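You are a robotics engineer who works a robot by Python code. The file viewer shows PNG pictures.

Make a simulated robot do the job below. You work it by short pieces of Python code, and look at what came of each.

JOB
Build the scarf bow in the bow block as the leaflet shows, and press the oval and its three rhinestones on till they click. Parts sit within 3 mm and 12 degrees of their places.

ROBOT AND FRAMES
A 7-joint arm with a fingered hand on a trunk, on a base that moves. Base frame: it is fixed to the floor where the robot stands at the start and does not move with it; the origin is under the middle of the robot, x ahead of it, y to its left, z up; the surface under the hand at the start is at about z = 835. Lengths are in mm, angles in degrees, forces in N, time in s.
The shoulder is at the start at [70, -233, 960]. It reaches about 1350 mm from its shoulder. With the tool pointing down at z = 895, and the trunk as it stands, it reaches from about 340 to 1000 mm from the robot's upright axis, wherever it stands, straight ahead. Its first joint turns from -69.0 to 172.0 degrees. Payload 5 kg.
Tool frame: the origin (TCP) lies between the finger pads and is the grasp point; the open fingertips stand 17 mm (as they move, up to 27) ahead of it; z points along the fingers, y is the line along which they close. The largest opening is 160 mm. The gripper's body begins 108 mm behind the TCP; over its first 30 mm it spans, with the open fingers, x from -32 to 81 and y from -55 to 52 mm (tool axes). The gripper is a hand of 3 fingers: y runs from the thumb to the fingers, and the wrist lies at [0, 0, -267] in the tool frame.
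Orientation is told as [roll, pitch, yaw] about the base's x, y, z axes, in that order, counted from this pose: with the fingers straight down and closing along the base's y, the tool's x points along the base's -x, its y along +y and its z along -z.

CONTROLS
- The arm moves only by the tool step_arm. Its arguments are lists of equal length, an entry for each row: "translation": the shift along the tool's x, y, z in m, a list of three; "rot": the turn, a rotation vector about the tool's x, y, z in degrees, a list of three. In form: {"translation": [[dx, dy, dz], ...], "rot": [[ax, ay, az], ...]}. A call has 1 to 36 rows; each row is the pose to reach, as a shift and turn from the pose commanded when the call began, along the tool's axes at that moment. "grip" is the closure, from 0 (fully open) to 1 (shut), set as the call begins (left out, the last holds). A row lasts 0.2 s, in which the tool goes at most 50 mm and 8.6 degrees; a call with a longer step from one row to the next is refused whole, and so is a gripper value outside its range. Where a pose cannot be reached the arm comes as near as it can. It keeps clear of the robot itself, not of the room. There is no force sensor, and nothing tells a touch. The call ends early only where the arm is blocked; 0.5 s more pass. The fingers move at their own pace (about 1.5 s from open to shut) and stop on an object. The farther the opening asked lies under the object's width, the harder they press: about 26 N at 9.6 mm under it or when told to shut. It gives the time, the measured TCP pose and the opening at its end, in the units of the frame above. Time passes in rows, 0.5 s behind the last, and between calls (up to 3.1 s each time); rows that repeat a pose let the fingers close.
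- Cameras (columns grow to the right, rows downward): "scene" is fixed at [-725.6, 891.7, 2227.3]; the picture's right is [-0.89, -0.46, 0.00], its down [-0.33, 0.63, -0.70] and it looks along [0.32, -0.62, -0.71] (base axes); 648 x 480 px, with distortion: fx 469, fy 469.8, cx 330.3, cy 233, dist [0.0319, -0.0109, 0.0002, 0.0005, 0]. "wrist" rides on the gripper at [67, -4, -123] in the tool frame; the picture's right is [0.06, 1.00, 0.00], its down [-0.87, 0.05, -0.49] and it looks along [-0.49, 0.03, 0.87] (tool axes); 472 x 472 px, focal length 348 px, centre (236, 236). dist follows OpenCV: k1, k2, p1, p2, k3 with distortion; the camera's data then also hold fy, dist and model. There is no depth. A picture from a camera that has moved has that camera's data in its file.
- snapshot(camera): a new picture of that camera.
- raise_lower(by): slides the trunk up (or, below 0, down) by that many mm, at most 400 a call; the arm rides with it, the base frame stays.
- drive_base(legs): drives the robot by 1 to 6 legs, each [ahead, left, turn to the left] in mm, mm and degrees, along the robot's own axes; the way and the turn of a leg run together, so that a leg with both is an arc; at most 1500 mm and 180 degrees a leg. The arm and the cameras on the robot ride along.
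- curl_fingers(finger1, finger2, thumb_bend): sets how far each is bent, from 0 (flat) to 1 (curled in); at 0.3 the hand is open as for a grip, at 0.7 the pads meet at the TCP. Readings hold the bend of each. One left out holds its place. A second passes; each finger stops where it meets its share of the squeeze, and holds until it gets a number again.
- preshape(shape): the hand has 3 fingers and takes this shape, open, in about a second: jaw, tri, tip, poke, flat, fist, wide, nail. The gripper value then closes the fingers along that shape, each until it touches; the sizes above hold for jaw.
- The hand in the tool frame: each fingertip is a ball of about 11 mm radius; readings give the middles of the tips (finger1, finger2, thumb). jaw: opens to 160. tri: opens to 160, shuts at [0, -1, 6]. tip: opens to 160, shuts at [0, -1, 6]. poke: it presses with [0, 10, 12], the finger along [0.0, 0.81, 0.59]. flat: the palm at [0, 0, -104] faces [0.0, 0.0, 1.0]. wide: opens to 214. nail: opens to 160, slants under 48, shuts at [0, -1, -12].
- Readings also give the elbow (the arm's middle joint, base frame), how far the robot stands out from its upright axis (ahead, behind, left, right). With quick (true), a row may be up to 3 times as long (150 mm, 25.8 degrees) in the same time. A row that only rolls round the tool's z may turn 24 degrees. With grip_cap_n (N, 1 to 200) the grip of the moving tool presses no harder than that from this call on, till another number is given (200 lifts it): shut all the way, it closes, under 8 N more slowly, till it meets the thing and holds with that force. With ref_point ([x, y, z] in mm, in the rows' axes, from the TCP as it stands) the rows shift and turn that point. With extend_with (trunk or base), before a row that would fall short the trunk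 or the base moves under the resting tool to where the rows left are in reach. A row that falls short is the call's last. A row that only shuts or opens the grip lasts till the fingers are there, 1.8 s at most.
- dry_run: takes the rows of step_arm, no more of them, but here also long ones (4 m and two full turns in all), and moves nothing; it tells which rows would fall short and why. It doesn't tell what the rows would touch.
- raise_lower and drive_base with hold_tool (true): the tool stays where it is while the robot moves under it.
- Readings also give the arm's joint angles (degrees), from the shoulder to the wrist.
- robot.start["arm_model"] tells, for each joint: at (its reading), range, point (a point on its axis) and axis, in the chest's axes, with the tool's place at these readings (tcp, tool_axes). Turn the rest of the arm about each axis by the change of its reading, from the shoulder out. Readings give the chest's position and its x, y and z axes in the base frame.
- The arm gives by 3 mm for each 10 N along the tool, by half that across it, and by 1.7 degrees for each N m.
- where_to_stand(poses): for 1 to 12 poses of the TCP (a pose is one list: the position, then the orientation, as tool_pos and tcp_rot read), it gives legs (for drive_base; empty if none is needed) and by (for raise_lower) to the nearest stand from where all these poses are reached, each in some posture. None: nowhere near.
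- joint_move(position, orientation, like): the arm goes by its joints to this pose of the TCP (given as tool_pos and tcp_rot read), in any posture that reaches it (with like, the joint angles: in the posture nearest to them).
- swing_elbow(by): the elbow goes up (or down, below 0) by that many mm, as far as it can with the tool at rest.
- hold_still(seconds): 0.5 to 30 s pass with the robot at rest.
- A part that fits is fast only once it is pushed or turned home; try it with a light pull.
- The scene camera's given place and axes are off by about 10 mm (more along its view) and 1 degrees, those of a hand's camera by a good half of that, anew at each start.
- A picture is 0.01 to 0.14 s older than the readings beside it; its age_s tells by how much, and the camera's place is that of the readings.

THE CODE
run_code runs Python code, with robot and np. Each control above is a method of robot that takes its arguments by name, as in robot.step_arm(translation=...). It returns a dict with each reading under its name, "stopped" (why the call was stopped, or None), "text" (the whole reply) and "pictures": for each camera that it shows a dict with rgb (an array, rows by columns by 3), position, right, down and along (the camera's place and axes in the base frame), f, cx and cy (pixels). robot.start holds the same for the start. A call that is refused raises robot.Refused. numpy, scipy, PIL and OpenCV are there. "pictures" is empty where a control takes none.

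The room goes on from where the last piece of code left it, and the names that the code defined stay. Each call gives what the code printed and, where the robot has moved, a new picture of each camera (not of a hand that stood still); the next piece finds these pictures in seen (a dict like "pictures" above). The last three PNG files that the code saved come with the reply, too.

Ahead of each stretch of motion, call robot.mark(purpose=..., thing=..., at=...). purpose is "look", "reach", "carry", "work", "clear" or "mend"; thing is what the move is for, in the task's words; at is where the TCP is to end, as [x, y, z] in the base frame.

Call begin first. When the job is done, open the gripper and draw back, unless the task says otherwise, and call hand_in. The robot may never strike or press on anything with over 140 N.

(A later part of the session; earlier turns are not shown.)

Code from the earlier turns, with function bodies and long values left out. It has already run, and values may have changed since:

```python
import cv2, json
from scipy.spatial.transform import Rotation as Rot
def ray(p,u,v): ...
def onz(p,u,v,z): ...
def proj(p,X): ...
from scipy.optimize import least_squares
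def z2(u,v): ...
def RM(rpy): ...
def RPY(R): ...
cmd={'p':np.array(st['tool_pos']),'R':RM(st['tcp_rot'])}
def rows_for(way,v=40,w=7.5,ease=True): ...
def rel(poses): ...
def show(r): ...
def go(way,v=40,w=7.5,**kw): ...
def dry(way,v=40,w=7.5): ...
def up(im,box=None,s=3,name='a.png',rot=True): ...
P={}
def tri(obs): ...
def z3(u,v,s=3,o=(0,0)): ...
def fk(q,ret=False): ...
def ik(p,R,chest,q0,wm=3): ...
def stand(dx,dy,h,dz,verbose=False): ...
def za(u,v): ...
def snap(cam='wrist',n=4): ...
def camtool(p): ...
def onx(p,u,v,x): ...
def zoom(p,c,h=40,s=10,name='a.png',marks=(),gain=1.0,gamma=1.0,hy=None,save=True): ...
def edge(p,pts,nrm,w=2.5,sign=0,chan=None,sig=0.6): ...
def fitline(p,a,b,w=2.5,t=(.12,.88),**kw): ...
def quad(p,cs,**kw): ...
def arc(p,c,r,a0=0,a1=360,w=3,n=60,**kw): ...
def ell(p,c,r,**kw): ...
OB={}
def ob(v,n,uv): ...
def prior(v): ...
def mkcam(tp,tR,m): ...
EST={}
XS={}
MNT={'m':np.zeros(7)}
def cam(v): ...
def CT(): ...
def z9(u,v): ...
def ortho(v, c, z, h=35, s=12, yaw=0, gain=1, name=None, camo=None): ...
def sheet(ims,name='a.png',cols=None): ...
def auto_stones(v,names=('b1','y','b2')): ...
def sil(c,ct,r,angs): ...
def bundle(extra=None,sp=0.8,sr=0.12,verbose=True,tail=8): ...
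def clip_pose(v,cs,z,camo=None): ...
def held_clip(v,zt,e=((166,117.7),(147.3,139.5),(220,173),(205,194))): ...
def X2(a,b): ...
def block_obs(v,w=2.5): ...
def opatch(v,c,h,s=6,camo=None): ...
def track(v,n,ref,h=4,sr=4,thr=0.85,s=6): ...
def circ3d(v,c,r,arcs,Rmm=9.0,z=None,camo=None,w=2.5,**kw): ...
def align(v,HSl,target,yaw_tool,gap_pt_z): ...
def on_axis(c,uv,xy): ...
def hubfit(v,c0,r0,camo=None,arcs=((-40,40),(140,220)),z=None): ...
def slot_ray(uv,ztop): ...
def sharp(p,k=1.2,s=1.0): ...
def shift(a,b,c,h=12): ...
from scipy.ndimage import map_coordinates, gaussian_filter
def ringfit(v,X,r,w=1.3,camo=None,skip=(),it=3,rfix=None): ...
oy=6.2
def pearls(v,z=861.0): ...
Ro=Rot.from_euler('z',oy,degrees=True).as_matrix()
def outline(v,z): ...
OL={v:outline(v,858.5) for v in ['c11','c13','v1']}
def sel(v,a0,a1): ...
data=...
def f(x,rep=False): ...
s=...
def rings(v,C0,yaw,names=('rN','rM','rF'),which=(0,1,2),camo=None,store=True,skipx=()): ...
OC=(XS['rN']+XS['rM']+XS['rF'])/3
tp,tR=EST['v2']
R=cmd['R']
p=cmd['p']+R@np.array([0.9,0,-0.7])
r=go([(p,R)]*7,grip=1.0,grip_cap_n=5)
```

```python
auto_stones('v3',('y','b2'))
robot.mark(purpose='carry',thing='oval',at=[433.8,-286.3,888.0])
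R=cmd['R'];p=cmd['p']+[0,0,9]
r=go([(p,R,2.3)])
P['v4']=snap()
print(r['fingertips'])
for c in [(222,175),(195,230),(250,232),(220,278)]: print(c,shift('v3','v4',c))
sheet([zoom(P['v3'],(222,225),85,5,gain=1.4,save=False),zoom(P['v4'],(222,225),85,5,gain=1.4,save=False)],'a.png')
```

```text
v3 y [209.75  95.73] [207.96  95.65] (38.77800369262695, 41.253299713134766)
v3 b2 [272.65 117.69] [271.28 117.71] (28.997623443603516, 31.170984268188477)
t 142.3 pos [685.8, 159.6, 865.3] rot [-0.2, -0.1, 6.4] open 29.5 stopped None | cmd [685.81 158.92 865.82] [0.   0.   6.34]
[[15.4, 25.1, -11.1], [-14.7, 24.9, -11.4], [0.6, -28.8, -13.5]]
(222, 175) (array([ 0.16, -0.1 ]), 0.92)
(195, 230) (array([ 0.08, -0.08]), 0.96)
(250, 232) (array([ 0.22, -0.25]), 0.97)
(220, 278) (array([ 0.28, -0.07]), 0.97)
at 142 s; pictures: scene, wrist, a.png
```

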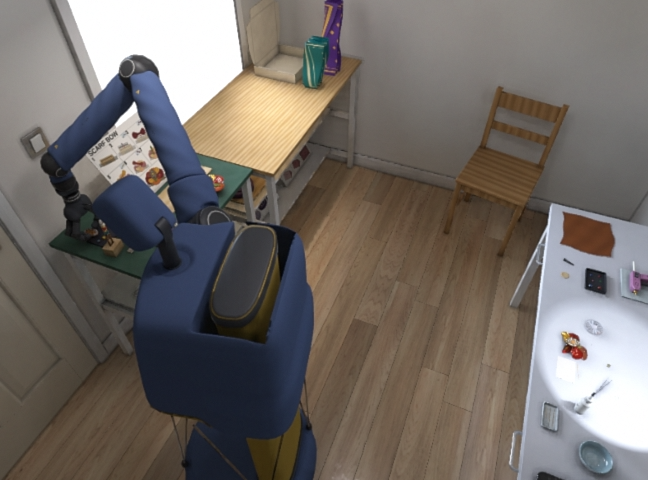

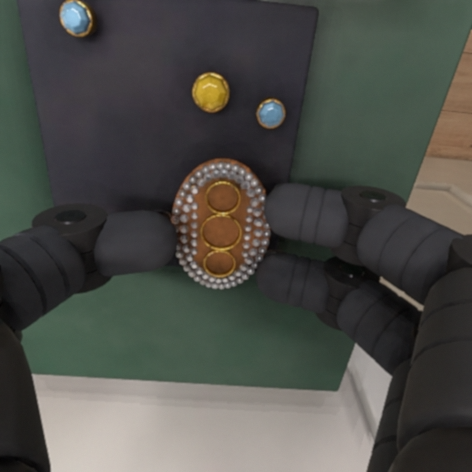

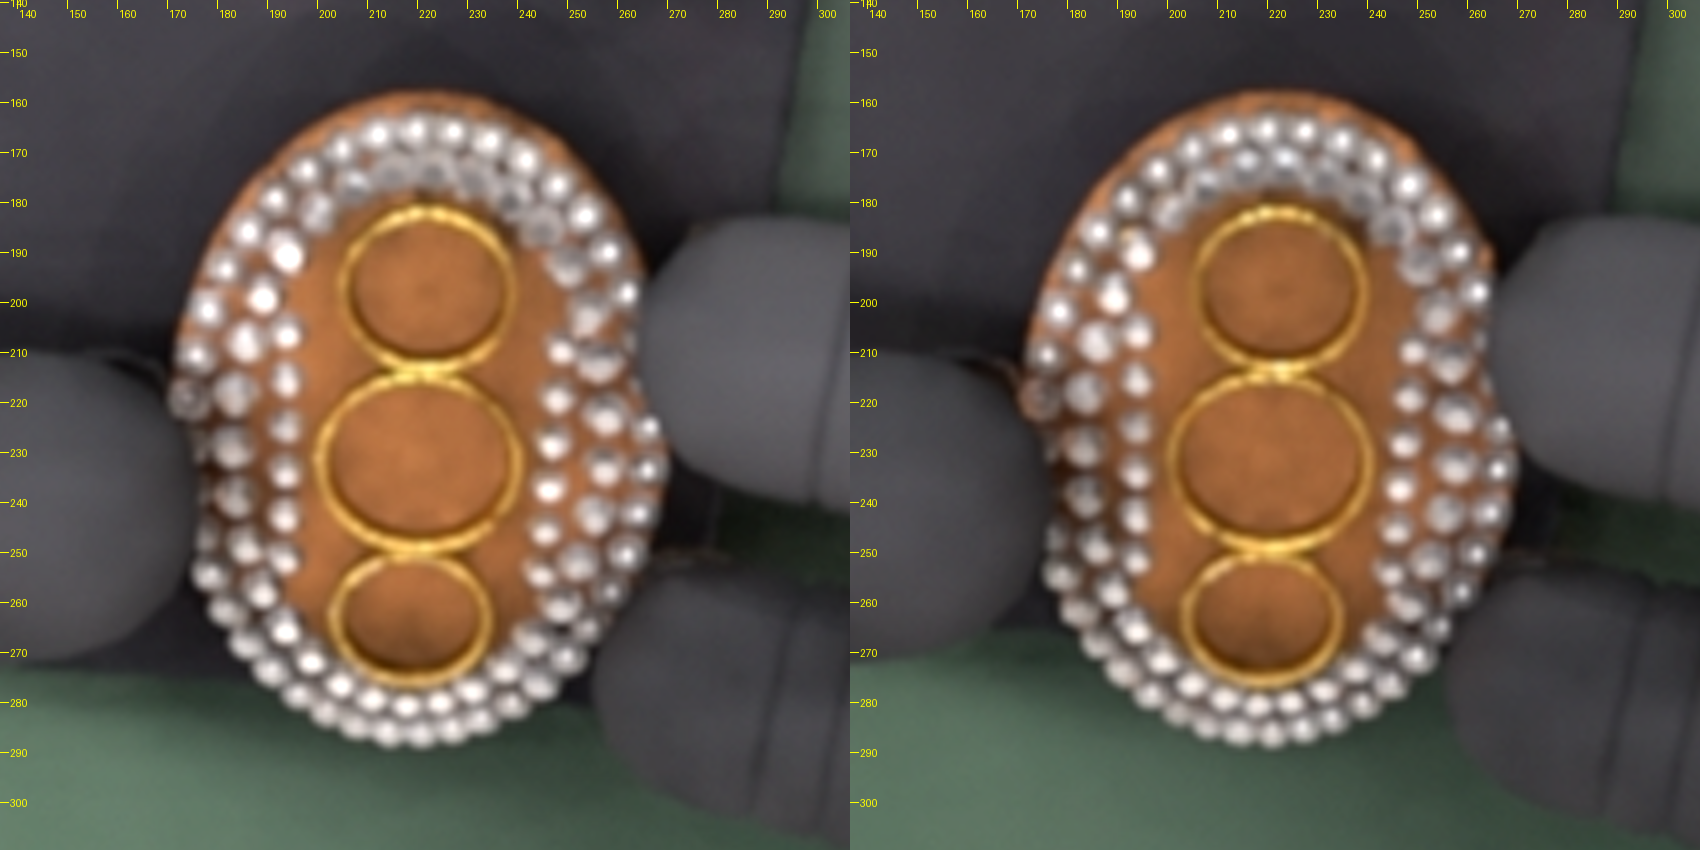

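```python
auto_stones('v4',('y','b2'))
Xr=rings('v3',OC,oy,store=True)
bundle(tail=3,verbose=False)
OC=(XS['rN']+XS['rM']+XS['rF'])/3
tp,tR=EST['v3'];OT=tR.T@(OC-tp);print('oval in tool at v3',OT,'OC',OC)
C=CT()
for zt in [OT[2]-1,OT[2],OT[2]+1]:
    Xt=rings('v4',np.array([OT[0]+0.55*(OT[2]-zt),OT[1],zt]),180.,camo=C,store=False);a=Xt[0]-Xt[2];print(zt,Xt.mean(0),np.linalg.norm(a),np.degrees(np.arctan2(a[1],a[0])))
R=cmd['R']
r=go([(cmd['p']+[0,0,14],R,7),((689,148,905),R,18),((690,124,927),R,20)])
P['v5']=snap()
for c in [(222,175),(195,230),(250,232),(220,278)]: print(c,shift('v4','v5',c))
up(P['v5']['rgb'],None,2.5,'a.png',rot=False)
uv=proj(cam('v5'),np.array([OC[0],OC[1],852]));zoom(P['v5'],uv,30,14,'b.png',gain=1.5,marks=[proj(cam('v5'),np.array([OC[0],OC[1],z])) for z in (842.5,847.5,852.5,857.5)])
```

```text
v4 y [211.58  91.69] [210.44  91.88] (36.628746032714844, 39.44110870361328)
v4 b2 [271.62 112.86] [270.52 113.16] (27.872589111328125, 29.786890029907227)
v3 rN [670.19 158.05 861.99] 6.51 [221.99 198.16] 51 0.04
v3 rM [685.43 159.7  861.99] 7.99 [220.25 232.64] 44 0.03
v3 rF [700.64 161.32 861.99] 6.49 [218.65 263.6 ] 51 0.04
mount [ 2.28  4.21 -4.87 -0.01  0.41  0.2  -0.04] +- [0.31 0.28 0.42 0.08 0.06 0.05 0.1 ] cost 186.2
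oval in tool at v3 [ 0.43 -0.25 -4.8 ] OC [684.67 160.57 863.03]
v4 rN [16.06 -0.18 -5.8 ] 6.39 [222.32 198.05] 51 0.04
v4 rM [ 1.07 -0.26 -5.8 ] 7.84 [220.5  232.44] 46 0.05
v4 rF [-13.99  -0.31  -5.8 ] 6.37 [218.96 263.54] 51 0.04
-5.795665244699082 [ 1.05 -0.25 -5.8 ] 30.05661362951204 0.25671408789749445
v4 rN [15.63 -0.18 -4.8 ] 6.44 [222.32 198.05] 51 0.04
v4 rM [ 0.52 -0.27 -4.8 ] 7.9 [220.5  232.44] 46 0.05
v4 rF [-14.67  -0.32  -4.8 ] 6.42 [218.95 263.54] 51 0.04
-4.795665244699082 [ 0.49 -0.26 -4.8 ] 30.303855367528712 0.27227459277609634
v4 rN [15.2  -0.19 -3.8 ] 6.49 [222.31 198.04] 51 0.04
v4 rM [-0.04 -0.28 -3.8 ] 7.97 [220.5  232.45] 46 0.04
v4 rF [-15.35  -0.33  -3.8 ] 6.47 [218.95 263.54] 51 0.05
-3.795665244699082 [-0.06 -0.27 -3.8 ] 30.552524760667318 0.25899006854805384
t 143.9 pos [689.4, 124.4, 928.7] rot [-0.1, -0.2, 6.4] open 29.5 stopped None | cmd [690. 124. 927.] [0.   0.   6.34]
(222, 175) (array([-0.1 ,  0.04]), 0.98)
(195, 230) (array([-0.02,  0.09]), 0.97)
(250, 232) (array([-0.08,  0.01]), 0.99)
(220, 278) (array([-0.04,  0.02]), 0.98)
b.png origin (254, 141) scale 14
at 144 s; pictures: scene, wrist, a.png, b.png
```

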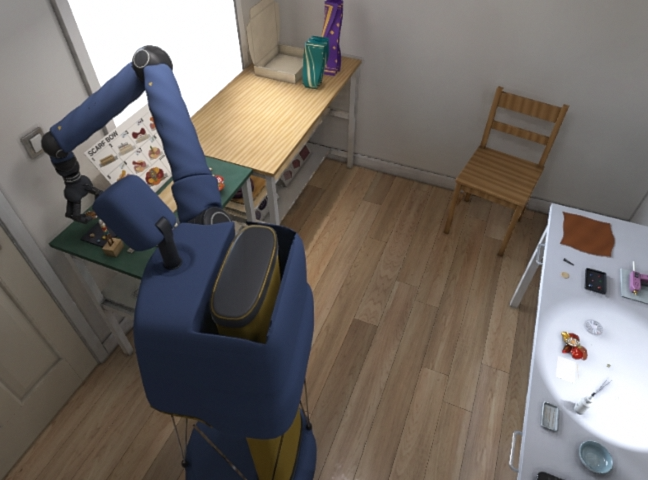

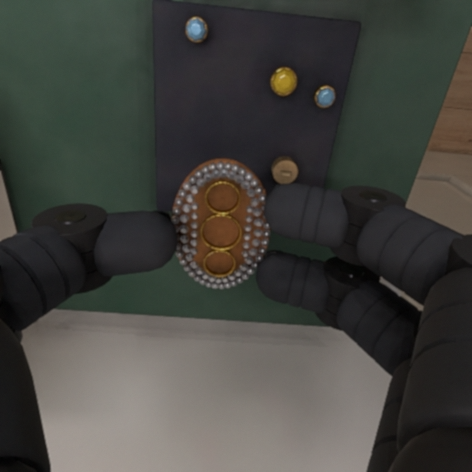

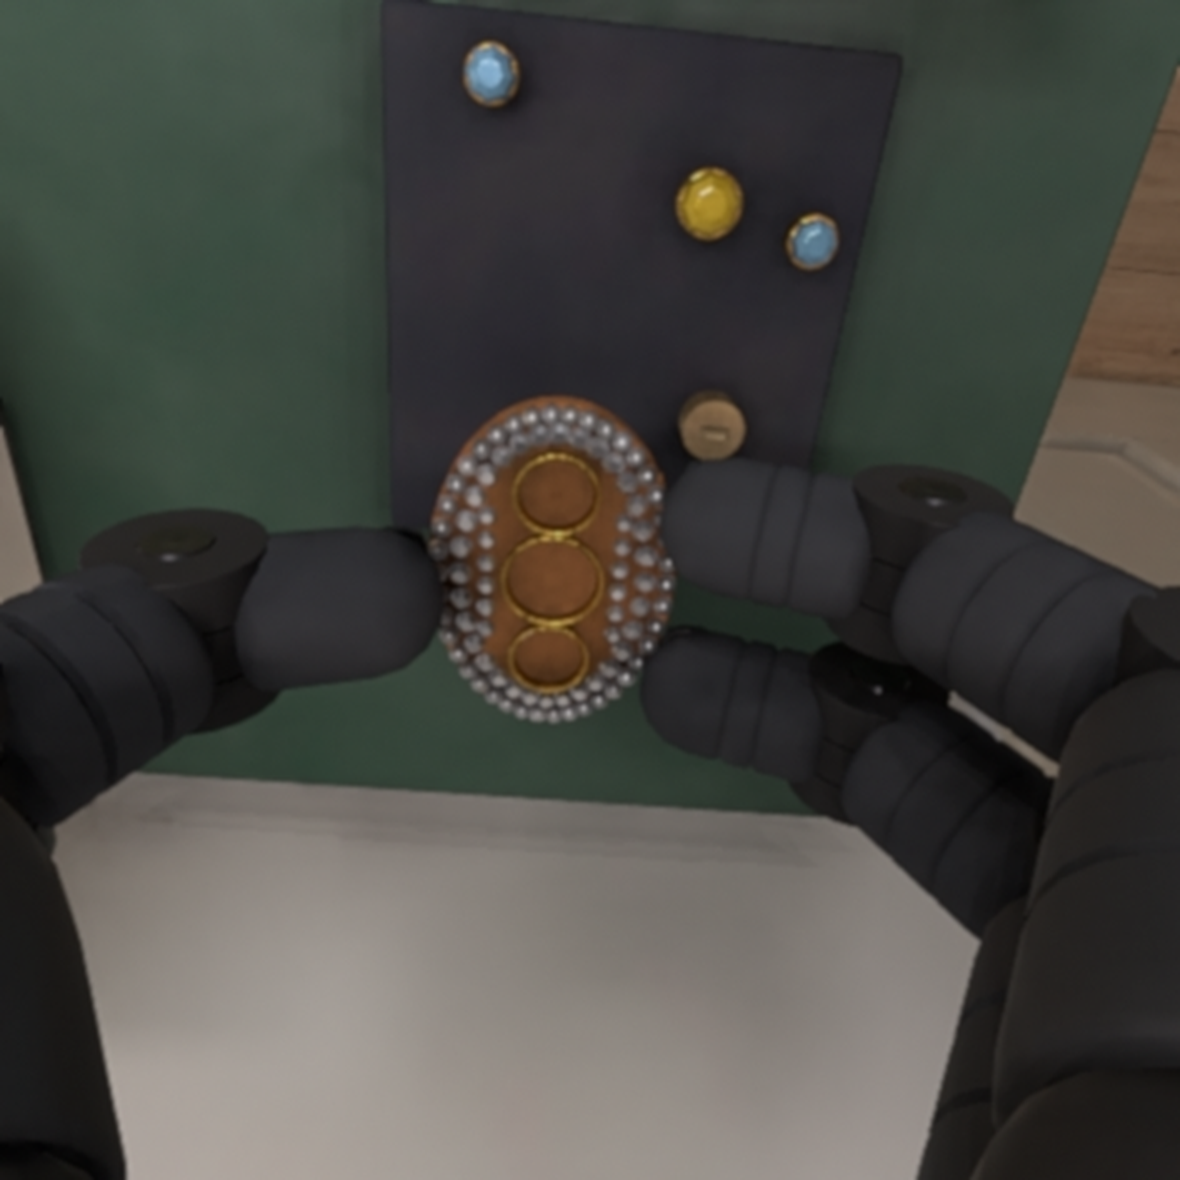

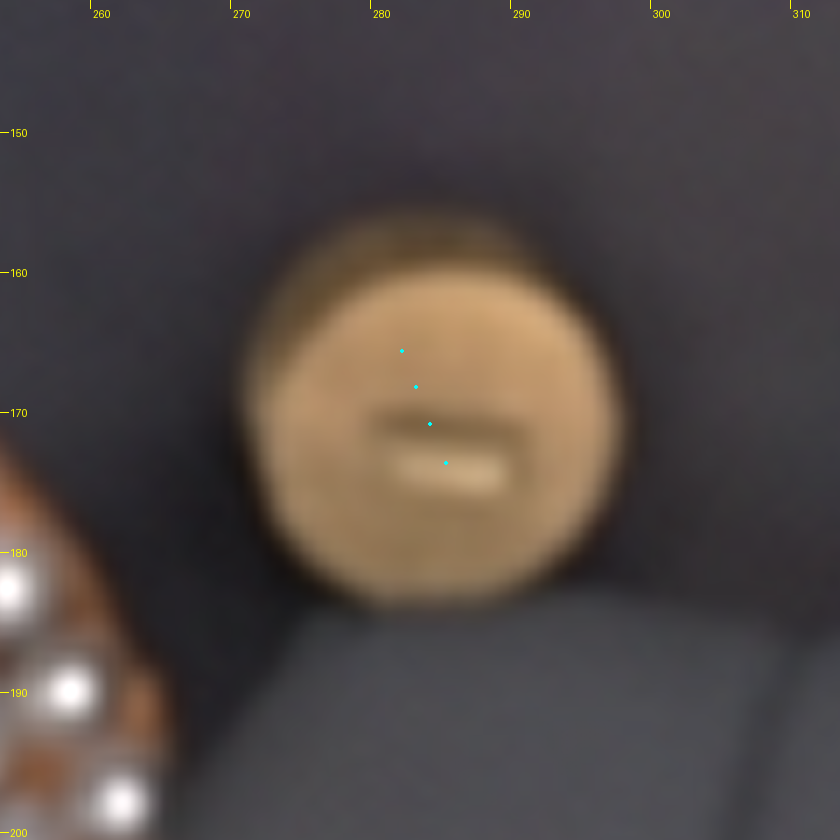

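```python
for n in ['rN','rM','rF']: OB[n].pop('v3',None)
auto_stones('v5')
for n in ['matA','matB']: print(n,proj(cam('v5'),XS[n]))
bundle(tail=5,verbose=True)
OC=(XS['rN']+XS['rM']+XS['rF'])/3;print(OC)
c=cam('v5')
e=ell(P['v5'],(285,171.6),12.3,w=2.5,chan=[1,1,1],sign=-1);print(e)
print('peg top',on_axis(c,(285.0,171.8),OC),'tab top',on_axis(c,(285.6,174.3),OC))
for z in [850,852,854]:
    x,sd=hubfit('v5',(285,171.6),12.5,camo=c,arcs=((-60,60),(215,300)),z=z);print(z,x,sd)
for v in ['v2','v3','v4']:
    tp,tR=EST[v];print(v,tp,tR.T@(OC-tp))
for zt in [-5.5,-4.5,-3.5]:
    Xt=rings('v2',np.array([1.1+0.55*(-5.3-zt),0.5,zt]),180.,camo=C,store=False);a=Xt[0]-Xt[2];print(zt,Xt.mean(0),np.linalg.norm(a),np.degrees(np.arctan2(a[1],a[0])))
```

```text
v5 b1 [194.83  29.34] [196.06  29.17] (21.72650909423828, 25.400434494018555)
v5 y [282.22  80.99] [283.36  81.08] (25.9168643951416, 28.68547248840332)
v5 b2 [323.5  96.2] [324.72  96.24] (19.363828659057617, 22.431962966918945)
matA [151.98  -0.92]
matB [360.01  22.12]
mount [ 2.28  4.21 -4.88 -0.01  0.41  0.19 -0.04] +- [0.31 0.28 0.42 0.08 0.06 0.05 0.1 ] cost 180.4
tabc [816.78 262.89 833.  ] max err 1.3 hi
leafBR [ 673.53 -444.53  841.72] max err 1.3 y9
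grid1 [ 663.98 -285.    847.02] max err 1.1 leaf
yhub [549.03 -24.16 855.05] max err 1.2 c1
phub [ 573.99 -265.26  854.65] max err 1.1 b4
post [ 433.77 -286.3   888.05] max err 1.1 b5
v1 est-cmd [-1.45  1.26  1.35] [-0.24 -0.03 -0.14]
v2 est-cmd [-0.4   1.46  0.56] [-0.11 -0.1   0.1 ]
v3 est-cmd [-0.73  1.63  1.42] [-0.17 -0.12  0.06]
v4 est-cmd [-0.34  1.32 -0.06] [-0.19 -0.12  0.14]
v5 est-cmd [-0.71  0.03  1.78] [-0.04 -0.17  0.1 ]
[685.04 160.85 862.15]
(array([284.71, 171.64]), (23.176565170288086, 26.102201461791992), array([[297.5 , 171.6 ],
       [297.33, 172.9 ],
       [296.93, 174.14],
       [296.51, 175.34],
       [296.05, 176.52],
       [295.39, 177.6 ],
       [294.71, 178.65],
       [293.84, 179.56],
       [292.9 , 180.37],
       [291.94, 181.15],
       [290.85, 181.73],
       [289.76, 182.29],
       [288.58, 182.63],
       [287.39, 182.85],
       [286.19, 182.94],
       [285.  , 183.  ],
       [283.8 , 183.04],
       [282.53, 183.24],
       [281.2 , 183.3 ],
       [279.96, 182.93],
       [278.7 , 182.51],
       [277.54, 181.87],
       [276.37, 181.19],
       [275.34, 180.3 ],
       [274.48, 179.24],
       [273.66, 178.15],
       [273.03, 176.93],
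       [272.73, 175.59],
       [272.38, 174.28],
       [272.07, 172.96],
       [271.8 , 171.6 ],
       [271.57, 170.19],
       [271.5 , 168.73],
       [271.4 , 167.18],
       [274.13, 166.76],
       [274.69, 165.65],
       [275.53, 164.72],
       [276.38, 163.84],
       [277.24, 162.98],
       [278.18, 162.22],
       [279.2 , 161.55],
       [280.28, 161.  ],
       [281.42, 160.57],
       [282.59, 160.25],
       [283.79, 160.06],
       [285.  , 159.8 ],
       [286.23, 159.86],
       [287.47, 159.96],
       [288.71, 160.19],
       [289.96, 160.45],
       [291.2 , 160.86],
       [292.35, 161.49],
       [293.43, 162.24],
       [294.44, 163.1 ],
       [295.27, 164.14],
       [296.  , 165.25],
       [296.42, 166.52],
       [296.89, 167.74],
       [297.23, 169.  ],
       [297.43, 170.29]]))
peg top [685.23 160.57 852.49] tab top [685.34 160.4  856.73]
850 [686.12 161.12   7.71] 0.041287845732380625
852 [685.48 160.7    7.64] 0.040888629112694905
854 [684.84 160.27   7.56] 0.040489413300110876
v2 [686.3  160.47 856.68] [ 1.2   0.51 -5.47]
v3 [685.08 160.55 858.24] [-0.    0.3  -3.91]
v4 [685.47 160.24 865.76] [0.36 0.67 3.61]
v2 rN [16.39  0.58 -5.5 ] 6.48 [224.35 197.06] 51 0.04
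v2 rM [ 1.2   0.51 -5.5 ] 7.95 [222.45 231.9 ] 46 0.05
v2 rF [-13.98   0.46  -5.5 ] 6.45 [220.81 263.2 ] 50 0.07
-5.5 [ 1.2   0.51 -5.5 ] 30.368572162914045 0.21963800701963343
v2 rN [15.97  0.57 -4.5 ] 6.53 [224.34 197.04] 51 0.03
v2 rM [ 0.63  0.5  -4.5 ] 8.01 [222.43 231.93] 46 0.05
v2 rF [-14.65   0.47  -4.5 ] 6.5 [220.82 263.2 ] 50 0.06
-4.5 [ 0.65  0.51 -4.5 ] 30.622681441593155 0.20423449209065536
v2 rN [15.54  0.58 -3.5 ] 6.58 [224.35 197.04] 51 0.04
v2 rM [ 0.09  0.5  -3.5 ] 8.07 [222.45 231.91] 46 0.05
v2 rF [-15.33   0.46  -3.5 ] 6.55 [220.82 263.2 ] 50 0.06
-3.5 [ 0.1   0.51 -3.5 ] 30.869191056780142 0.20971486158898855
at 144 s; pictures: none, as the robot has not moved
```

```python
OT=np.array([0.3,-0.27,-4.45]);BOSS=OT+[0,0,9.6]
R=RM([0,0,4.9]);POST=XS['post'].copy()
OB_=np.array([-2.2,2.2,1.3])
hov=POST+[0,0,4.0]-R@BOSS-OB_;print(hov)
way=[((648,62,926),cmd['R'],38),((598,-35,923),R,44),(hov+[22,33,18],R,45),(hov+[3,4,11],R,24),(hov,R,7)]
r=go(way)
P['v6']=snap()
for c in [(222,175),(195,230),(250,232),(220,278)]: print(c,shift('v4','v6',c))
up(P['v6']['rgb'],None,2.5,'a.png',rot=False)
track('v6','peg','g5',h=6)
```

```text
[ 436.25 -288.21  895.9 ]
t 147.4 pos [435.0, -284.7, 897.7] rot [-0.1, -0.2, 4.9] open 29.5 stopped None | cmd [ 436.25 -288.21  895.9 ] [0.  0.  4.9]
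(222, 175) (array([-1.94,  1.87]), 0.68)
(195, 230) (array([-1.3 ,  0.65]), 0.81)
(250, 232) (array([-1.5 ,  1.08]), 0.78)
(220, 278) (array([-1.37,  0.57]), 0.85)
   peg [-0.33  0.19] 0.97
at 147 s; pictures: scene, wrist, a.png
```

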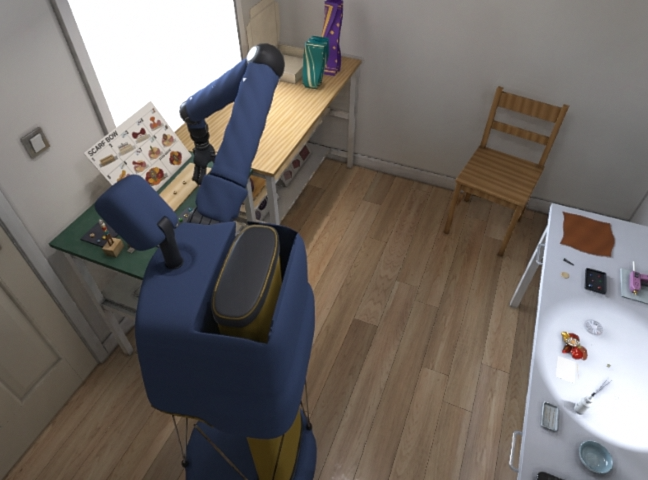

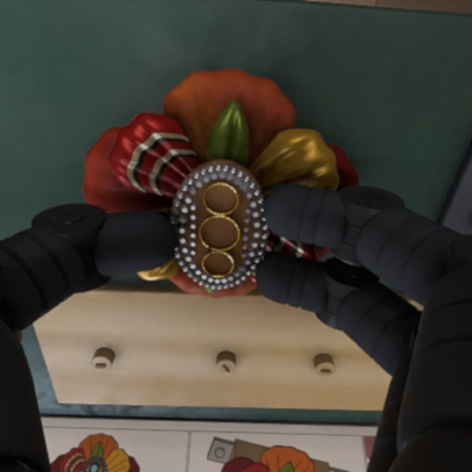

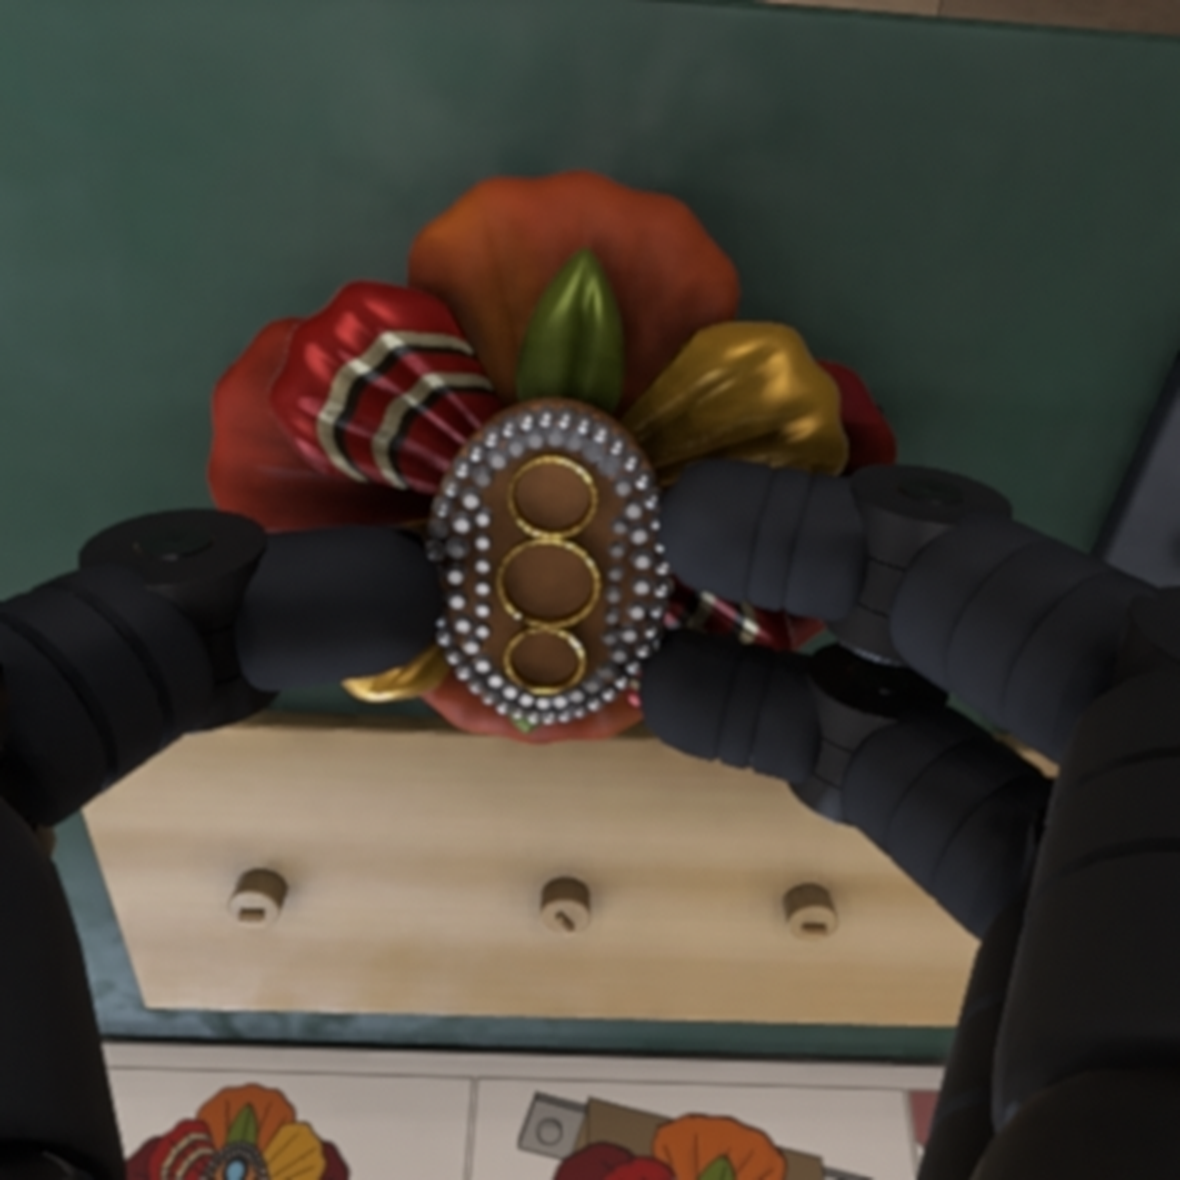

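```python
print(P['v5']['tips'],P['v6']['tips'])
sheet([zoom(P['v5'],(222,225),85,5,gain=1.4,save=False),zoom(P['v6'],(222,225),85,5,gain=1.7,save=False)],'a.png')
for zt in [-6.5,-5.5,-4.5]:
    Xt=rings('v6',np.array([0+0.55*(-4.5-zt),-0.9,zt]),180.,camo=C,store=False);a=Xt[0]-Xt[2];print(zt,Xt.mean(0),np.linalg.norm(a),np.degrees(np.arctan2(a[1],a[0])))
sheet([zoom(P['g8'],(220,150),150,3,gain=1.4,hy=110,save=False),zoom(P['v6'],(220,150),150,3,gain=1.4,hy=110,save=False)],'b.png')
```

```text
[[ 15.4  25.1 -11.1]
 [-14.7  24.9 -11.4]
 [  0.6 -28.8 -13.5]] [[ 15.1  24.9 -11.4]
 [-14.7  24.9 -11.4]
 [ -0.7 -28.  -12.1]]
v6 rN [15.85 -0.89 -6.5 ] 6.34 [220.37 199.21] 51 0.07
v6 rM [ 0.97 -0.92 -6.5 ] 7.78 [218.8  233.44] 46 0.05
v6 rF [-13.79  -0.97  -6.5 ] 6.29 [217.36 264.01] 50 0.06
-6.5 [ 1.01 -0.93 -6.5 ] 29.64126268297393 0.15448346942911195
v6 rN [15.42 -0.9  -5.5 ] 6.4 [220.37 199.2 ] 51 0.06
v6 rM [ 0.41 -0.93 -5.5 ] 7.84 [218.81 233.44] 46 0.06
v6 rF [-14.47  -0.98  -5.5 ] 6.35 [217.35 264.  ] 50 0.07
-5.5 [ 0.45 -0.94 -5.5 ] 29.883858822429964 0.16024341880035922
v6 rN [14.97 -0.92 -4.5 ] 6.44 [220.34 199.22] 51 0.07
v6 rM [-0.15 -0.95 -4.5 ] 7.9 [218.8  233.43] 46 0.06
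v6 rF [-15.15  -0.99  -4.5 ] 6.4 [217.36 264.01] 50 0.06
-4.5 [-0.11 -0.95 -4.5 ] 30.12055625624099 0.13307587054078107
at 147 s; pictures: a.png, b.png
```

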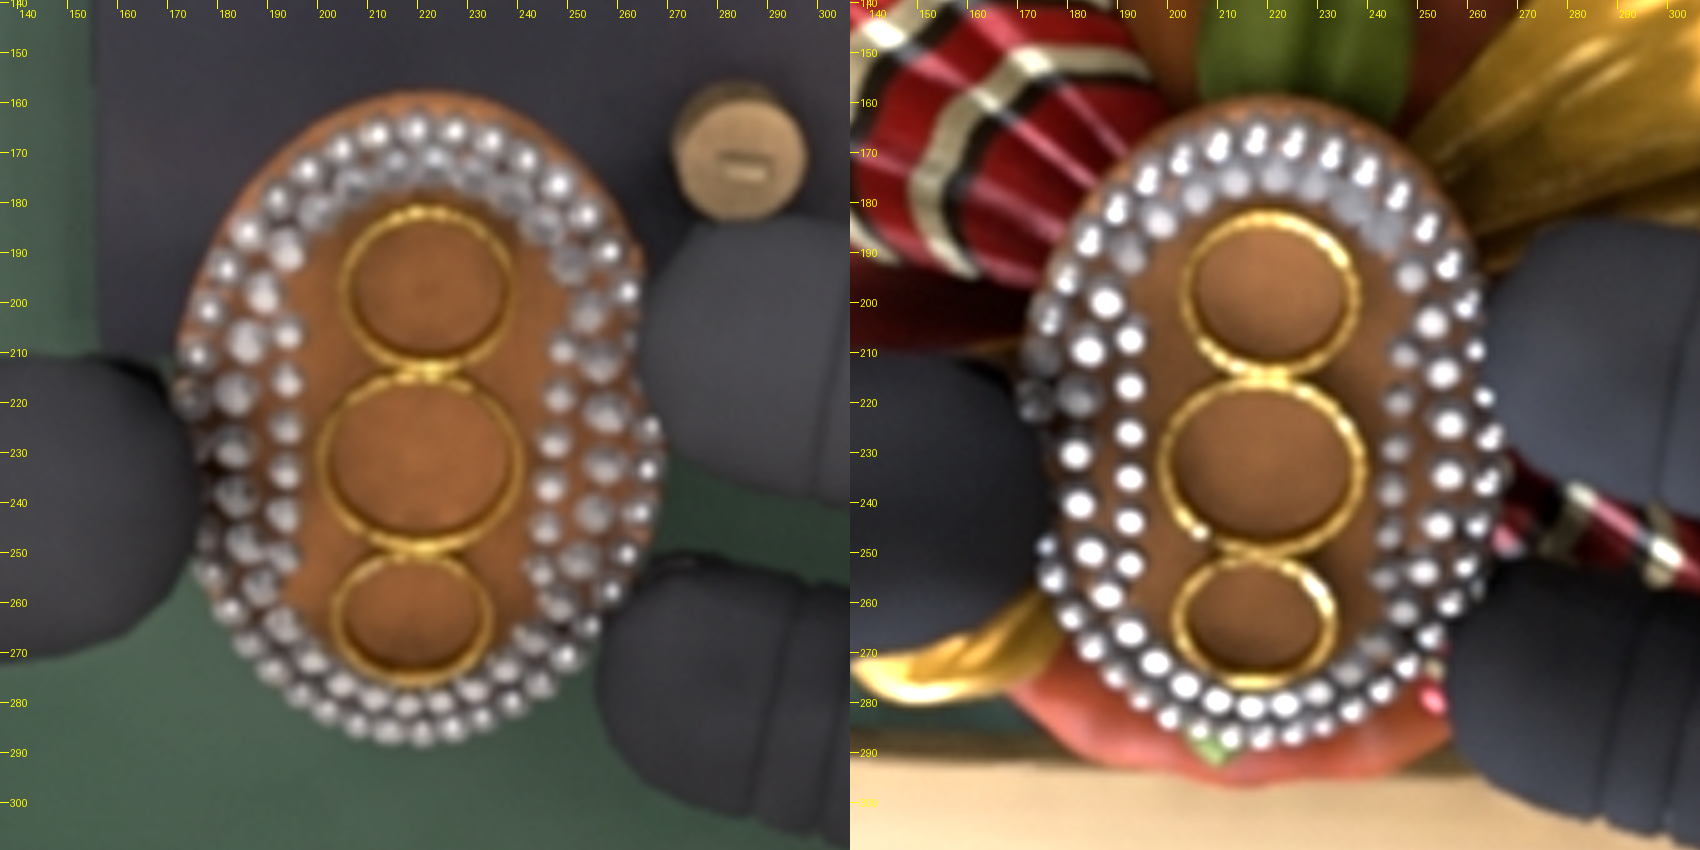

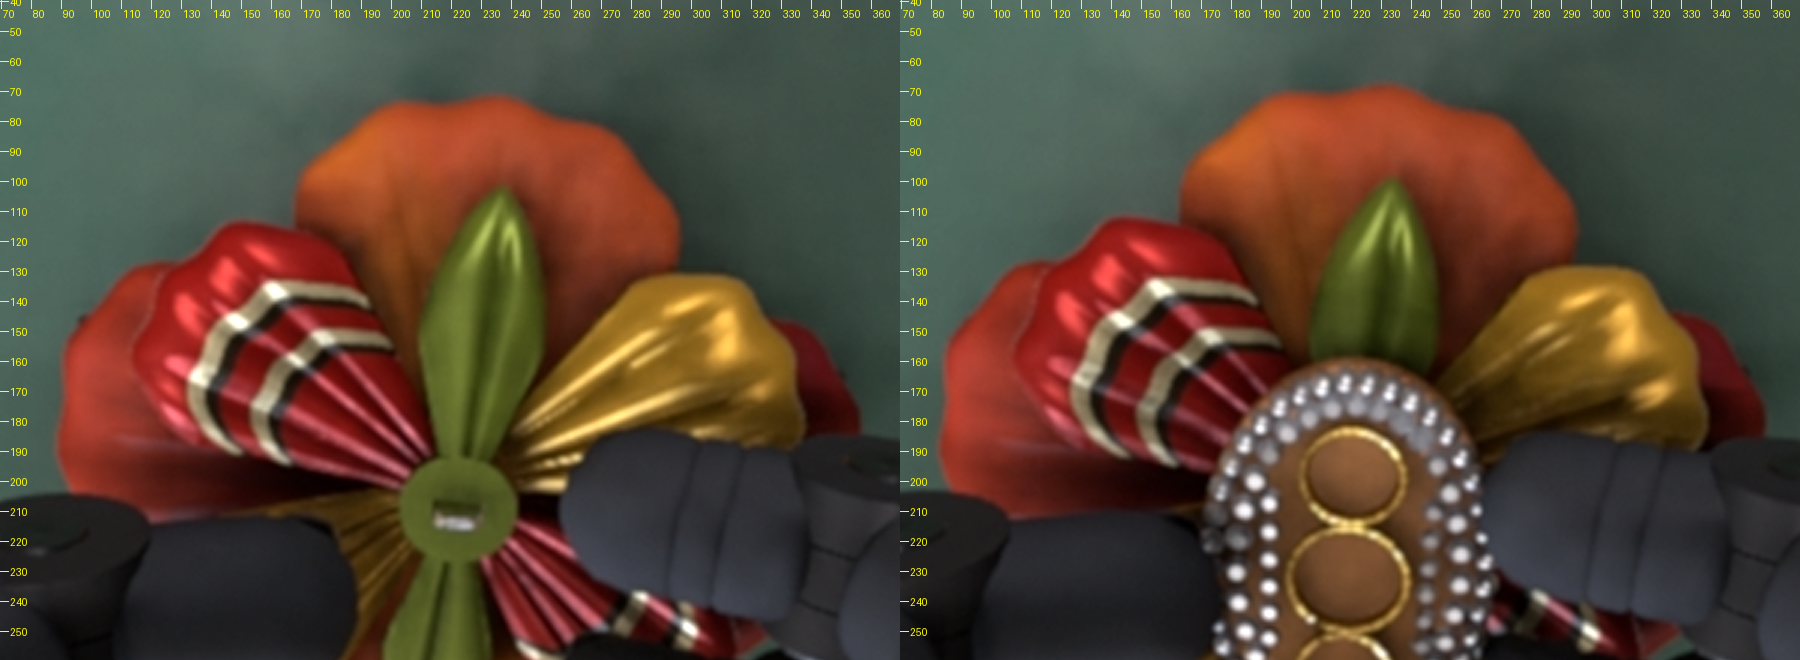

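```python
c8=cam('g8')
FE={'w1':((159,137),889),'w2':((174,153),886),'w3':((134,168),889),'w4':((154,175),886),'w5':((145,115),886),'w6':((116,158),886),
    'w7':((168,105),874),'w8':((236,73),874),'w9':((293,118),874),'w10':((308,133),884),'w11':((333,160),884),'w12':((92,160),871),'w13':((345,152),871),
    'k1':((225,359),852),'k2':((321,363),852),'k3':((218,446),870),'k4':((97,462),880),'k5':((376,8),839)}
for n,(uv,z) in FE.items():
    if n in('k3','k4'):
        continue
    XS[n]=onz(c8,*uv,z);ob('g8',n,uv)
import io,contextlib
def trackall(v,names,ref,**kw):
    got=[]
    for n in names:
        if ref not in OB[n]: continue
        with contextlib.redirect_stdout(io.StringIO()):
            try: s=track(v,n,ref,**kw)
            except Exception as e: s=None
        if s is not None: got.append((n,*np.round(s,1)))
    print(v,got)
WN=[n for n in FE if n in OB and n!='k5']
for v in ['g5','g7','v6']: trackall(v,WN,'g8',h=5,sr=3,thr=0.9)
for n in WN:
    if len(OB[n])<2: OB.pop(n)
OB.pop('k5',None)
bundle(tail=0,verbose=True) if False else bundle(tail=9)
tp,tR=EST['v6'];print('post in tool',tR.T@(XS['post']-tp),RPY(tR))
```

```text
g5 [('w1', np.float64(1.0), np.float64(-0.7)), ('w2', np.float64(0.9), np.float64(-0.6)), ('w3', np.float64(1.1), np.float64(-0.4)), ('w5', np.float64(1.1), np.float64(-0.8)), ('w7', np.float64(1.3), np.float64(-0.3)), ('w8', np.float64(0.0), np.float64(-0.1)), ('w9', np.float64(-0.2), np.float64(-0.1)), ('w10', np.float64(-0.4), np.float64(-0.8)), ('w12', np.float64(0.5), np.float64(-0.0)), ('w13', np.float64(-0.6), np.float64(-0.8)), ('k1', np.float64(-0.0), np.float64(-0.2)), ('k2', np.float64(0.2), np.float64(-0.2))]
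g7 [('w1', np.float64(0.8), np.float64(-0.7)), ('w2', np.float64(0.6), np.float64(-0.5)), ('w3', np.float64(0.9), np.float64(-0.5)), ('w4', np.float64(0.8), np.float64(-0.4)), ('w5', np.float64(0.9), np.float64(-0.9)), ('w7', np.float64(1.0), np.float64(-0.3)), ('w8', np.float64(-0.2), np.float64(-0.2)), ('w9', np.float64(-0.6), np.float64(-0.1)), ('w10', np.float64(-0.7), np.float64(-0.8)), ('w12', np.float64(0.4), np.float64(-0.2)), ('w13', np.float64(-0.5), np.float64(-0.2)), ('k1', np.float64(-0.1), np.float64(-0.0)), ('k2', np.float64(0.1), np.float64(0.1))]
v6 [('w1', np.float64(-0.1), np.float64(0.2)), ('w2', np.float64(-0.1), np.float64(0.2)), ('w3', np.float64(-0.1), np.float64(0.2)), ('w4', np.float64(-0.1), np.float64(0.2)), ('w5', np.float64(-0.0), np.float64(0.1)), ('w6', np.float64(-0.0), np.float64(0.3)), ('w7', np.float64(-0.1), np.float64(0.2)), ('w8', np.float64(0.0), np.float64(0.0)), ('w9', np.float64(-0.3), np.float64(-0.2)), ('w10', np.float64(-0.1), np.float64(-0.1)), ('w11', np.float64(-0.1), np.float64(-0.0)), ('w12', np.float64(-0.1), np.float64(0.0)), ('w13', np.float64(0.0), np.float64(-0.0)), ('k1', np.float64(-0.4), np.float64(0.1)), ('k2', np.float64(-0.3), np.float64(0.1))]
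mount [ 2.27  4.21 -4.88 -0.    0.41  0.19 -0.04] +- [0.31 0.28 0.42 0.08 0.06 0.05 0.1 ] cost 209.3
tabc [816.78 262.89 832.99] max err 1.3 hi
leafBR [ 673.53 -444.54  841.7 ] max err 1.3 y9
grid1 [ 663.97 -285.01  847.04] max err 1.1 leaf
yhub [549.03 -24.16 855.05] max err 1.2 c1
phub [ 573.98 -265.26  854.66] max err 1.1 b4
post [ 433.76 -286.29  888.02] max err 1.1 b5
g5 est-cmd [-2.11  2.53  0.78] [-0.02 -0.03 -0.08]
g7 est-cmd [-1.93  2.03  0.81] [ 0.01 -0.14 -0.03]
g8 est-cmd [-2.34  2.06  1.56] [-0.14 -0.13  0.02]
v1 est-cmd [-1.44  1.26  1.35] [-0.24 -0.03 -0.14]
v2 est-cmd [-0.4   1.46  0.56] [-0.11 -0.1   0.1 ]
v3 est-cmd [-0.73  1.63  1.42] [-0.17 -0.12  0.06]
v4 est-cmd [-0.34  1.32 -0.06] [-0.19 -0.12  0.14]
v5 est-cmd [-0.71  0.03  1.78] [-0.04 -0.17  0.1 ]
v6 est-cmd [-1.49  2.73  2.14] [ 0.05 -0.03  0.08]
post in tool [ 1.07 -0.73 10.02] [ 0.05 -0.04  4.98]
at 147 s; pictures: none, as the robot has not moved
```

```python
for n in list(OB):
    if n in FE and n[0]=='w':
        OB[n].pop('g5',None);OB[n].pop('g7',None)
WN=[n for n in FE if n in OB]
WOB={n:OB.pop(n) for n in WN if n[0]=='w'}
bundle(tail=2,verbose=False)
c8=cam('g8')
W3={n:onz(c8,*FE[n][0],FE[n][1]) for n in WOB}
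for n in ['k1','k2','peg']: W3[n]=onz(c8,*OB[n]['g8'],{'k1':852,'k2':852,'peg':849}[n])
POST8=onz(c8,*OB['post']['g8'],888.05);print(POST8,XS['post'])
def trackX(v,ref,X,h=5,sr=3,thr=.88,s=6):
    T=opatch(ref,X,h,s);I=opatch(v,X,h+sr,s)
    m=cv2.matchTemplate(I,T,cv2.TM_CCOEFF_NORMED);i,j=np.unravel_index(m.argmax(),m.shape)
    if m.max()<thr or not(0<i<m.shape[0]-1 and 0<j<m.shape[1]-1): return None
    sub=lambda a,b,c:(a-c)/(2*(a-2*b+c))
    sh=np.array([i+sub(*m[i-1:i+2,j]),j+sub(*m[i,j-1:j+2])])/s-sr
    return proj(cam(v),X+[sh[0],sh[1],0])
def pnp(v,ref,pts,verbose=True,sr_=0.12,**kw):
    EST.setdefault(v,prior(v))
    for it in range(2):
        uv={n:trackX(v,ref,X,**kw) for n,X in pts.items()};uv={n:q for n,q in uv.items() if q is not None}
        p0,R0=prior(v)
        def f(x):
            c=mkcam(p0+x[:3],Rot.from_rotvec(np.radians(x[3:])).as_matrix()@R0,MNT['m'])
            return np.r_[x[:3]/1.0,x[3:]/sr_,np.ravel([(proj(c,pts[n])-q)/.25 for n,q in uv.items()])]
        s=least_squares(f,np.zeros(6),loss='soft_l1',f_scale=1.5);x=s.x
        EST[v]=(p0+x[:3],Rot.from_rotvec(np.radians(x[3:])).as_matrix()@R0)
    if verbose: print(v,'n',len(uv),'est-cmd',EST[v][0]-P[v]['cmd'][0],'pos',EST[v][0],RPY(EST[v][1]),'res px',{n:np.round(e*.25,1).tolist() for n,e in zip(uv,s.fun[6:].reshape(-1,2)) if np.abs(e).max()*.25>.45})
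    return uv
pnp('v6','g8',W3)
tp,tR=EST['v6'];print('post in tool',tR.T@(POST8-tp))
# rigid pose of the oval in the hand
def ringpts(v,Ct,yaw=180.,camo=None,w=1.2):
    c=camo or C;im=P[v]['rgb'].astype(float);G=gaussian_filter(im[...,1]-0.35*im[...,0]-0.5*im[...,2],0.4);out=[]
    ax=np.array([np.cos(np.radians(yaw)),np.sin(np.radians(yaw)),0])
    for k,r,sk in [(-1,6.46,[(yaw,28)]),(0,7.95,[(yaw,24),(yaw+180,24)]),(1,6.46,[(yaw+180,28)])]:
        X=Ct+ax*15.185*k
        for a in np.arange(0,360,6):
            if any(abs((a-s+180)%360-180)<h for s,h in sk): continue
            e=np.array([np.cos(np.radians(a)),np.sin(np.radians(a)),0]);rr=np.linspace(r-w,r+w,49)
            uv=np.array([proj(c,X+e*q) for q in rr]);g=map_coordinates(G,[uv[:,1],uv[:,0]],order=3,prefilter=False);i=g.argmax()
            if 2<i<46 and g[i]-max(g[0],g[-1])>1.5: out.append((k,r,*uv[i]))
    return np.array(out)
def ovalpose(v,Ct,yaw=180.,camo=None,tilt=1.0):
    c=camo or C;Ct=np.array(Ct,float)
    for it in range(2):
        q=ringpts(v,Ct,yaw,c);o=c['position'];D=np.array([ray(c,*x[2:])[1] for x in q])
        def f(x):
            Rr=Rot.from_euler('xyz',[x[3],x[4],x[5]],degrees=True).as_matrix();ol=Rr.T@(o-x[:3]);Dl=D@Rr;L=ol+Dl*(-ol[2]/Dl[:,2])[:,None]
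            return np.r_[(np.hypot(L[:,0]-15.185*q[:,0],L[:,1])-q[:,1])/.06/2,x[3:5]/tilt]
        s=least_squares(f,[*Ct,0,0,yaw],loss='soft_l1');Ct=s.x[:3];yaw=s.x[5]
    return s.x
for v in ['v2','v3','v4','v5','v6']: print(v,ovalpose(v,[0.3,-0.5,-4.5] if v!='v2' else [1.2,.5,-5.5]),ovalpose(v,[0.3,-0.5,-4.5] if v!='v2' else [1.2,.5,-5.5],tilt=.05)[:3])
```

```text
mount [ 2.28  4.21 -4.87 -0.01  0.41  0.2  -0.04] +- [0.31 0.28 0.42 0.08 0.06 0.05 0.1 ] cost 180.8
[ 433.8  -286.29  888.05] [ 433.76 -286.29  888.02]
v6 n 16 est-cmd [-1.51  2.91  2.08] pos [ 434.74 -285.3   897.98] [-0.02 -0.07  4.92] res px {'w9': [0.1, 0.6]}
post in tool [ 1.03 -0.91  9.93]
v2 [  1.35   0.52  -5.78  -0.15  -0.24 180.23] [ 1.25  0.52 -5.59]
v3 [  0.24  -0.37  -4.45  -0.27  -0.07 180.28] [ 0.19 -0.37 -4.35]
v4 [  0.19  -0.26  -4.25  -0.42   0.08 180.26] [ 0.24 -0.26 -4.34]
v5 [  0.27  -0.29  -4.42  -0.5   -0.17 180.26] [ 0.21 -0.29 -4.3 ]
v6 [ -0.26  -0.97  -4.26   1.08  -0.65 180.14] [-0.56 -0.96 -3.68]
at 147 s; pictures: none, as the robot has not moved
```

```python
R=cmd['R'];p=cmd['p']+R@np.array([1.45,0.15,3.0])
r=go([(p,R,1.8)])
P['v7']=snap()
def check(v,show_=True):
    pnp(v,'g8',W3);tp,tR=EST[v];pt=tR.T@(POST8-tp)
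    o1=ovalpose(v,[-0.3,-0.9,-4.2]);o2=ovalpose(v,[-0.3,-0.9,-4.2],tilt=.05)
    print('post in tool',pt,'oval',o1,o2[:3],'ring z world',(tp+tR@o2[:3]))
    return pt,o1,o2
check('v7')
for c in [(222,175),(195,230),(250,232),(220,278)]: print(c,shift('v6','v7',c))
print(r['fingertips'])
```

```text
t 148.3 pos [433.3, -284.4, 893.7] rot [-0.1, -0.2, 4.9] open 29.5 stopped None | cmd [ 434.79 -288.18  892.9 ] [0.  0.  4.9]
v7 n 15 est-cmd [-2.11  2.84  1.5 ] pos [ 432.67 -285.34  894.4 ] [-0.02 -0.1   4.94] res px {}
post in tool [-1.03 -1.04  6.35] oval [ -0.18  -0.95  -4.39   1.06  -0.72 180.16] [-0.52 -0.96 -3.76] ring z world [ 433.27 -286.25  898.16]
(222, 175) (array([ 0.01, -0.02]), 1.0)
(195, 230) (array([-0.03, -0.03]), 1.0)
(250, 232) (array([-0.01, -0.  ]), 1.0)
(220, 278) (array([ 0.01, -0.06]), 0.99)
[[15.1, 24.9, -11.4], [-14.7, 24.9, -11.4], [-0.7, -28.0, -12.1]]
at 148 s; pictures: scene, wrist
```

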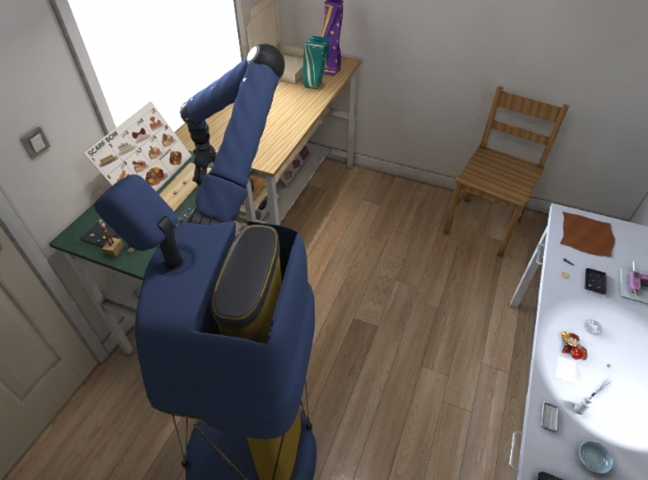

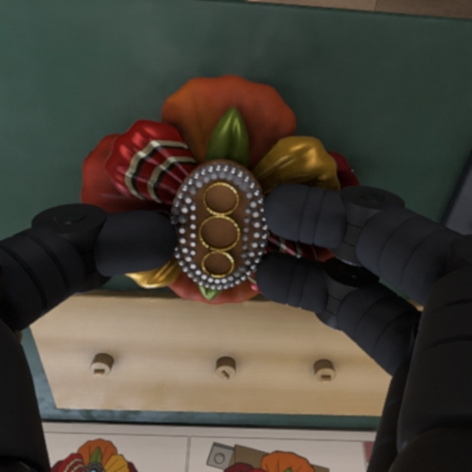

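```python
R=cmd['R'];p0=cmd['p'].copy()
r=go([(p0+R@np.array([-0.55,0,0.3]),R),(p0+R@np.array([-0.55,0,3.0]),R,1.4)])
P['v8']=snap()
check('v8')
for c in [(222,175),(195,230),(250,232),(220,278)]: print(c,shift('v7','v8',c))
print(r['fingertips'])
```

```text
t 149.1 pos [433.8, -285.9, 891.1] rot [-0.1, -0.2, 4.9] open 29.5 stopped None | cmd [ 435.34 -288.14  889.9 ] [0.  0.  4.9]
v8 n 15 est-cmd [-2.22  2.54  1.54] pos [ 433.11 -285.6   891.44] [ 0.01 -0.15  4.94] res px {'w12': [0.1, 0.7], 'w13': [0.1, 0.5]}
post in tool [-0.62 -0.75  3.39] oval [ -0.18  -0.95  -4.41   1.02  -0.61 180.15] [-0.47 -0.95 -3.85] ring z world [ 433.65 -286.51  895.28]
(222, 175) (array([ 0.03, -0.05]), 1.0)
(195, 230) (array([-0.03,  0.02]), 1.0)
(250, 232) (array([0.02, 0.03]), 1.0)
(220, 278) (array([0.04, 0.09]), 0.97)
[[15.1, 24.9, -11.4], [-14.7, 24.9, -11.4], [-0.7, -28.0, -12.1]]
at 149 s; pictures: scene, wrist
```

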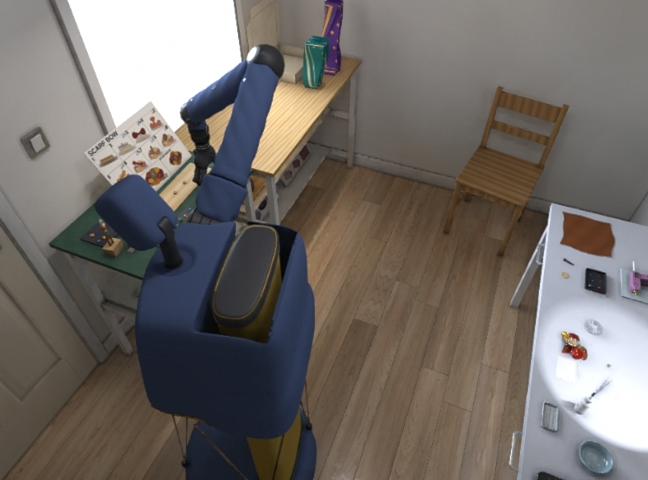

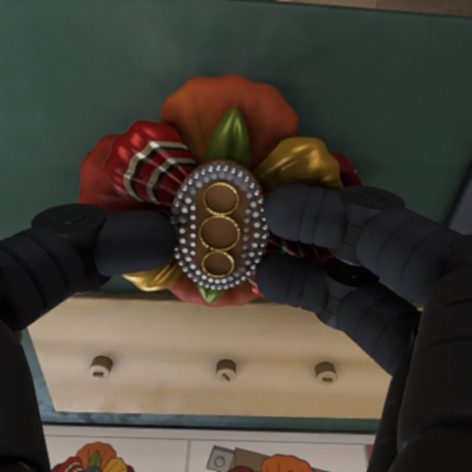

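```python
robot.mark(purpose='work',thing='oval',at=[433.3,-285.6,887.0])
R=cmd['R'];p0=cmd['p'].copy()
r=go([(p0+[0,0,-4.8],R,1.6)])
P['v9']=snap()
check('v9')
for c in [(222,175),(195,230),(250,232),(220,278)]: print(c,shift('v8','v9',c))
print(r['fingertips'])
sheet([zoom(P['v8'],(220,190),150,3,gain=1.4,hy=130,save=False),zoom(P['v9'],(220,190),150,3,gain=1.4,hy=130,save=False)],'a.png')
```

```text
t 150.0 pos [434.0, -285.3, 888.6] rot [-0.2, -0.2, 4.9] open 30.0 stopped None | cmd [ 435.34 -288.14  885.1 ] [0.  0.  4.9]
v9 n 15 est-cmd [-2.24  2.44  3.34] pos [ 433.1  -285.7   888.44] [-0.04 -0.17  4.85] res px {'w13': [0.6, 0.8]}
post in tool [-0.65 -0.65  0.39] oval [ -0.43  -0.81  -5.99   0.42  -0.31 180.1 ] [-0.58 -0.81 -5.7 ] ring z world [ 433.73 -286.46  894.15]
(222, 175) (array([0.22, 2.01]), 0.96)
(195, 230) (array([-0.1 ,  2.56]), 0.94)
(250, 232) (array([0.42, 2.34]), 0.87)
(220, 278) (array([0.17, 2.66]), 0.94)
[[15.1, 24.9, -11.4], [-15.2, 24.8, -12.6], [0.4, -28.1, -13.1]]
at 150 s; pictures: scene, wrist, a.png
```

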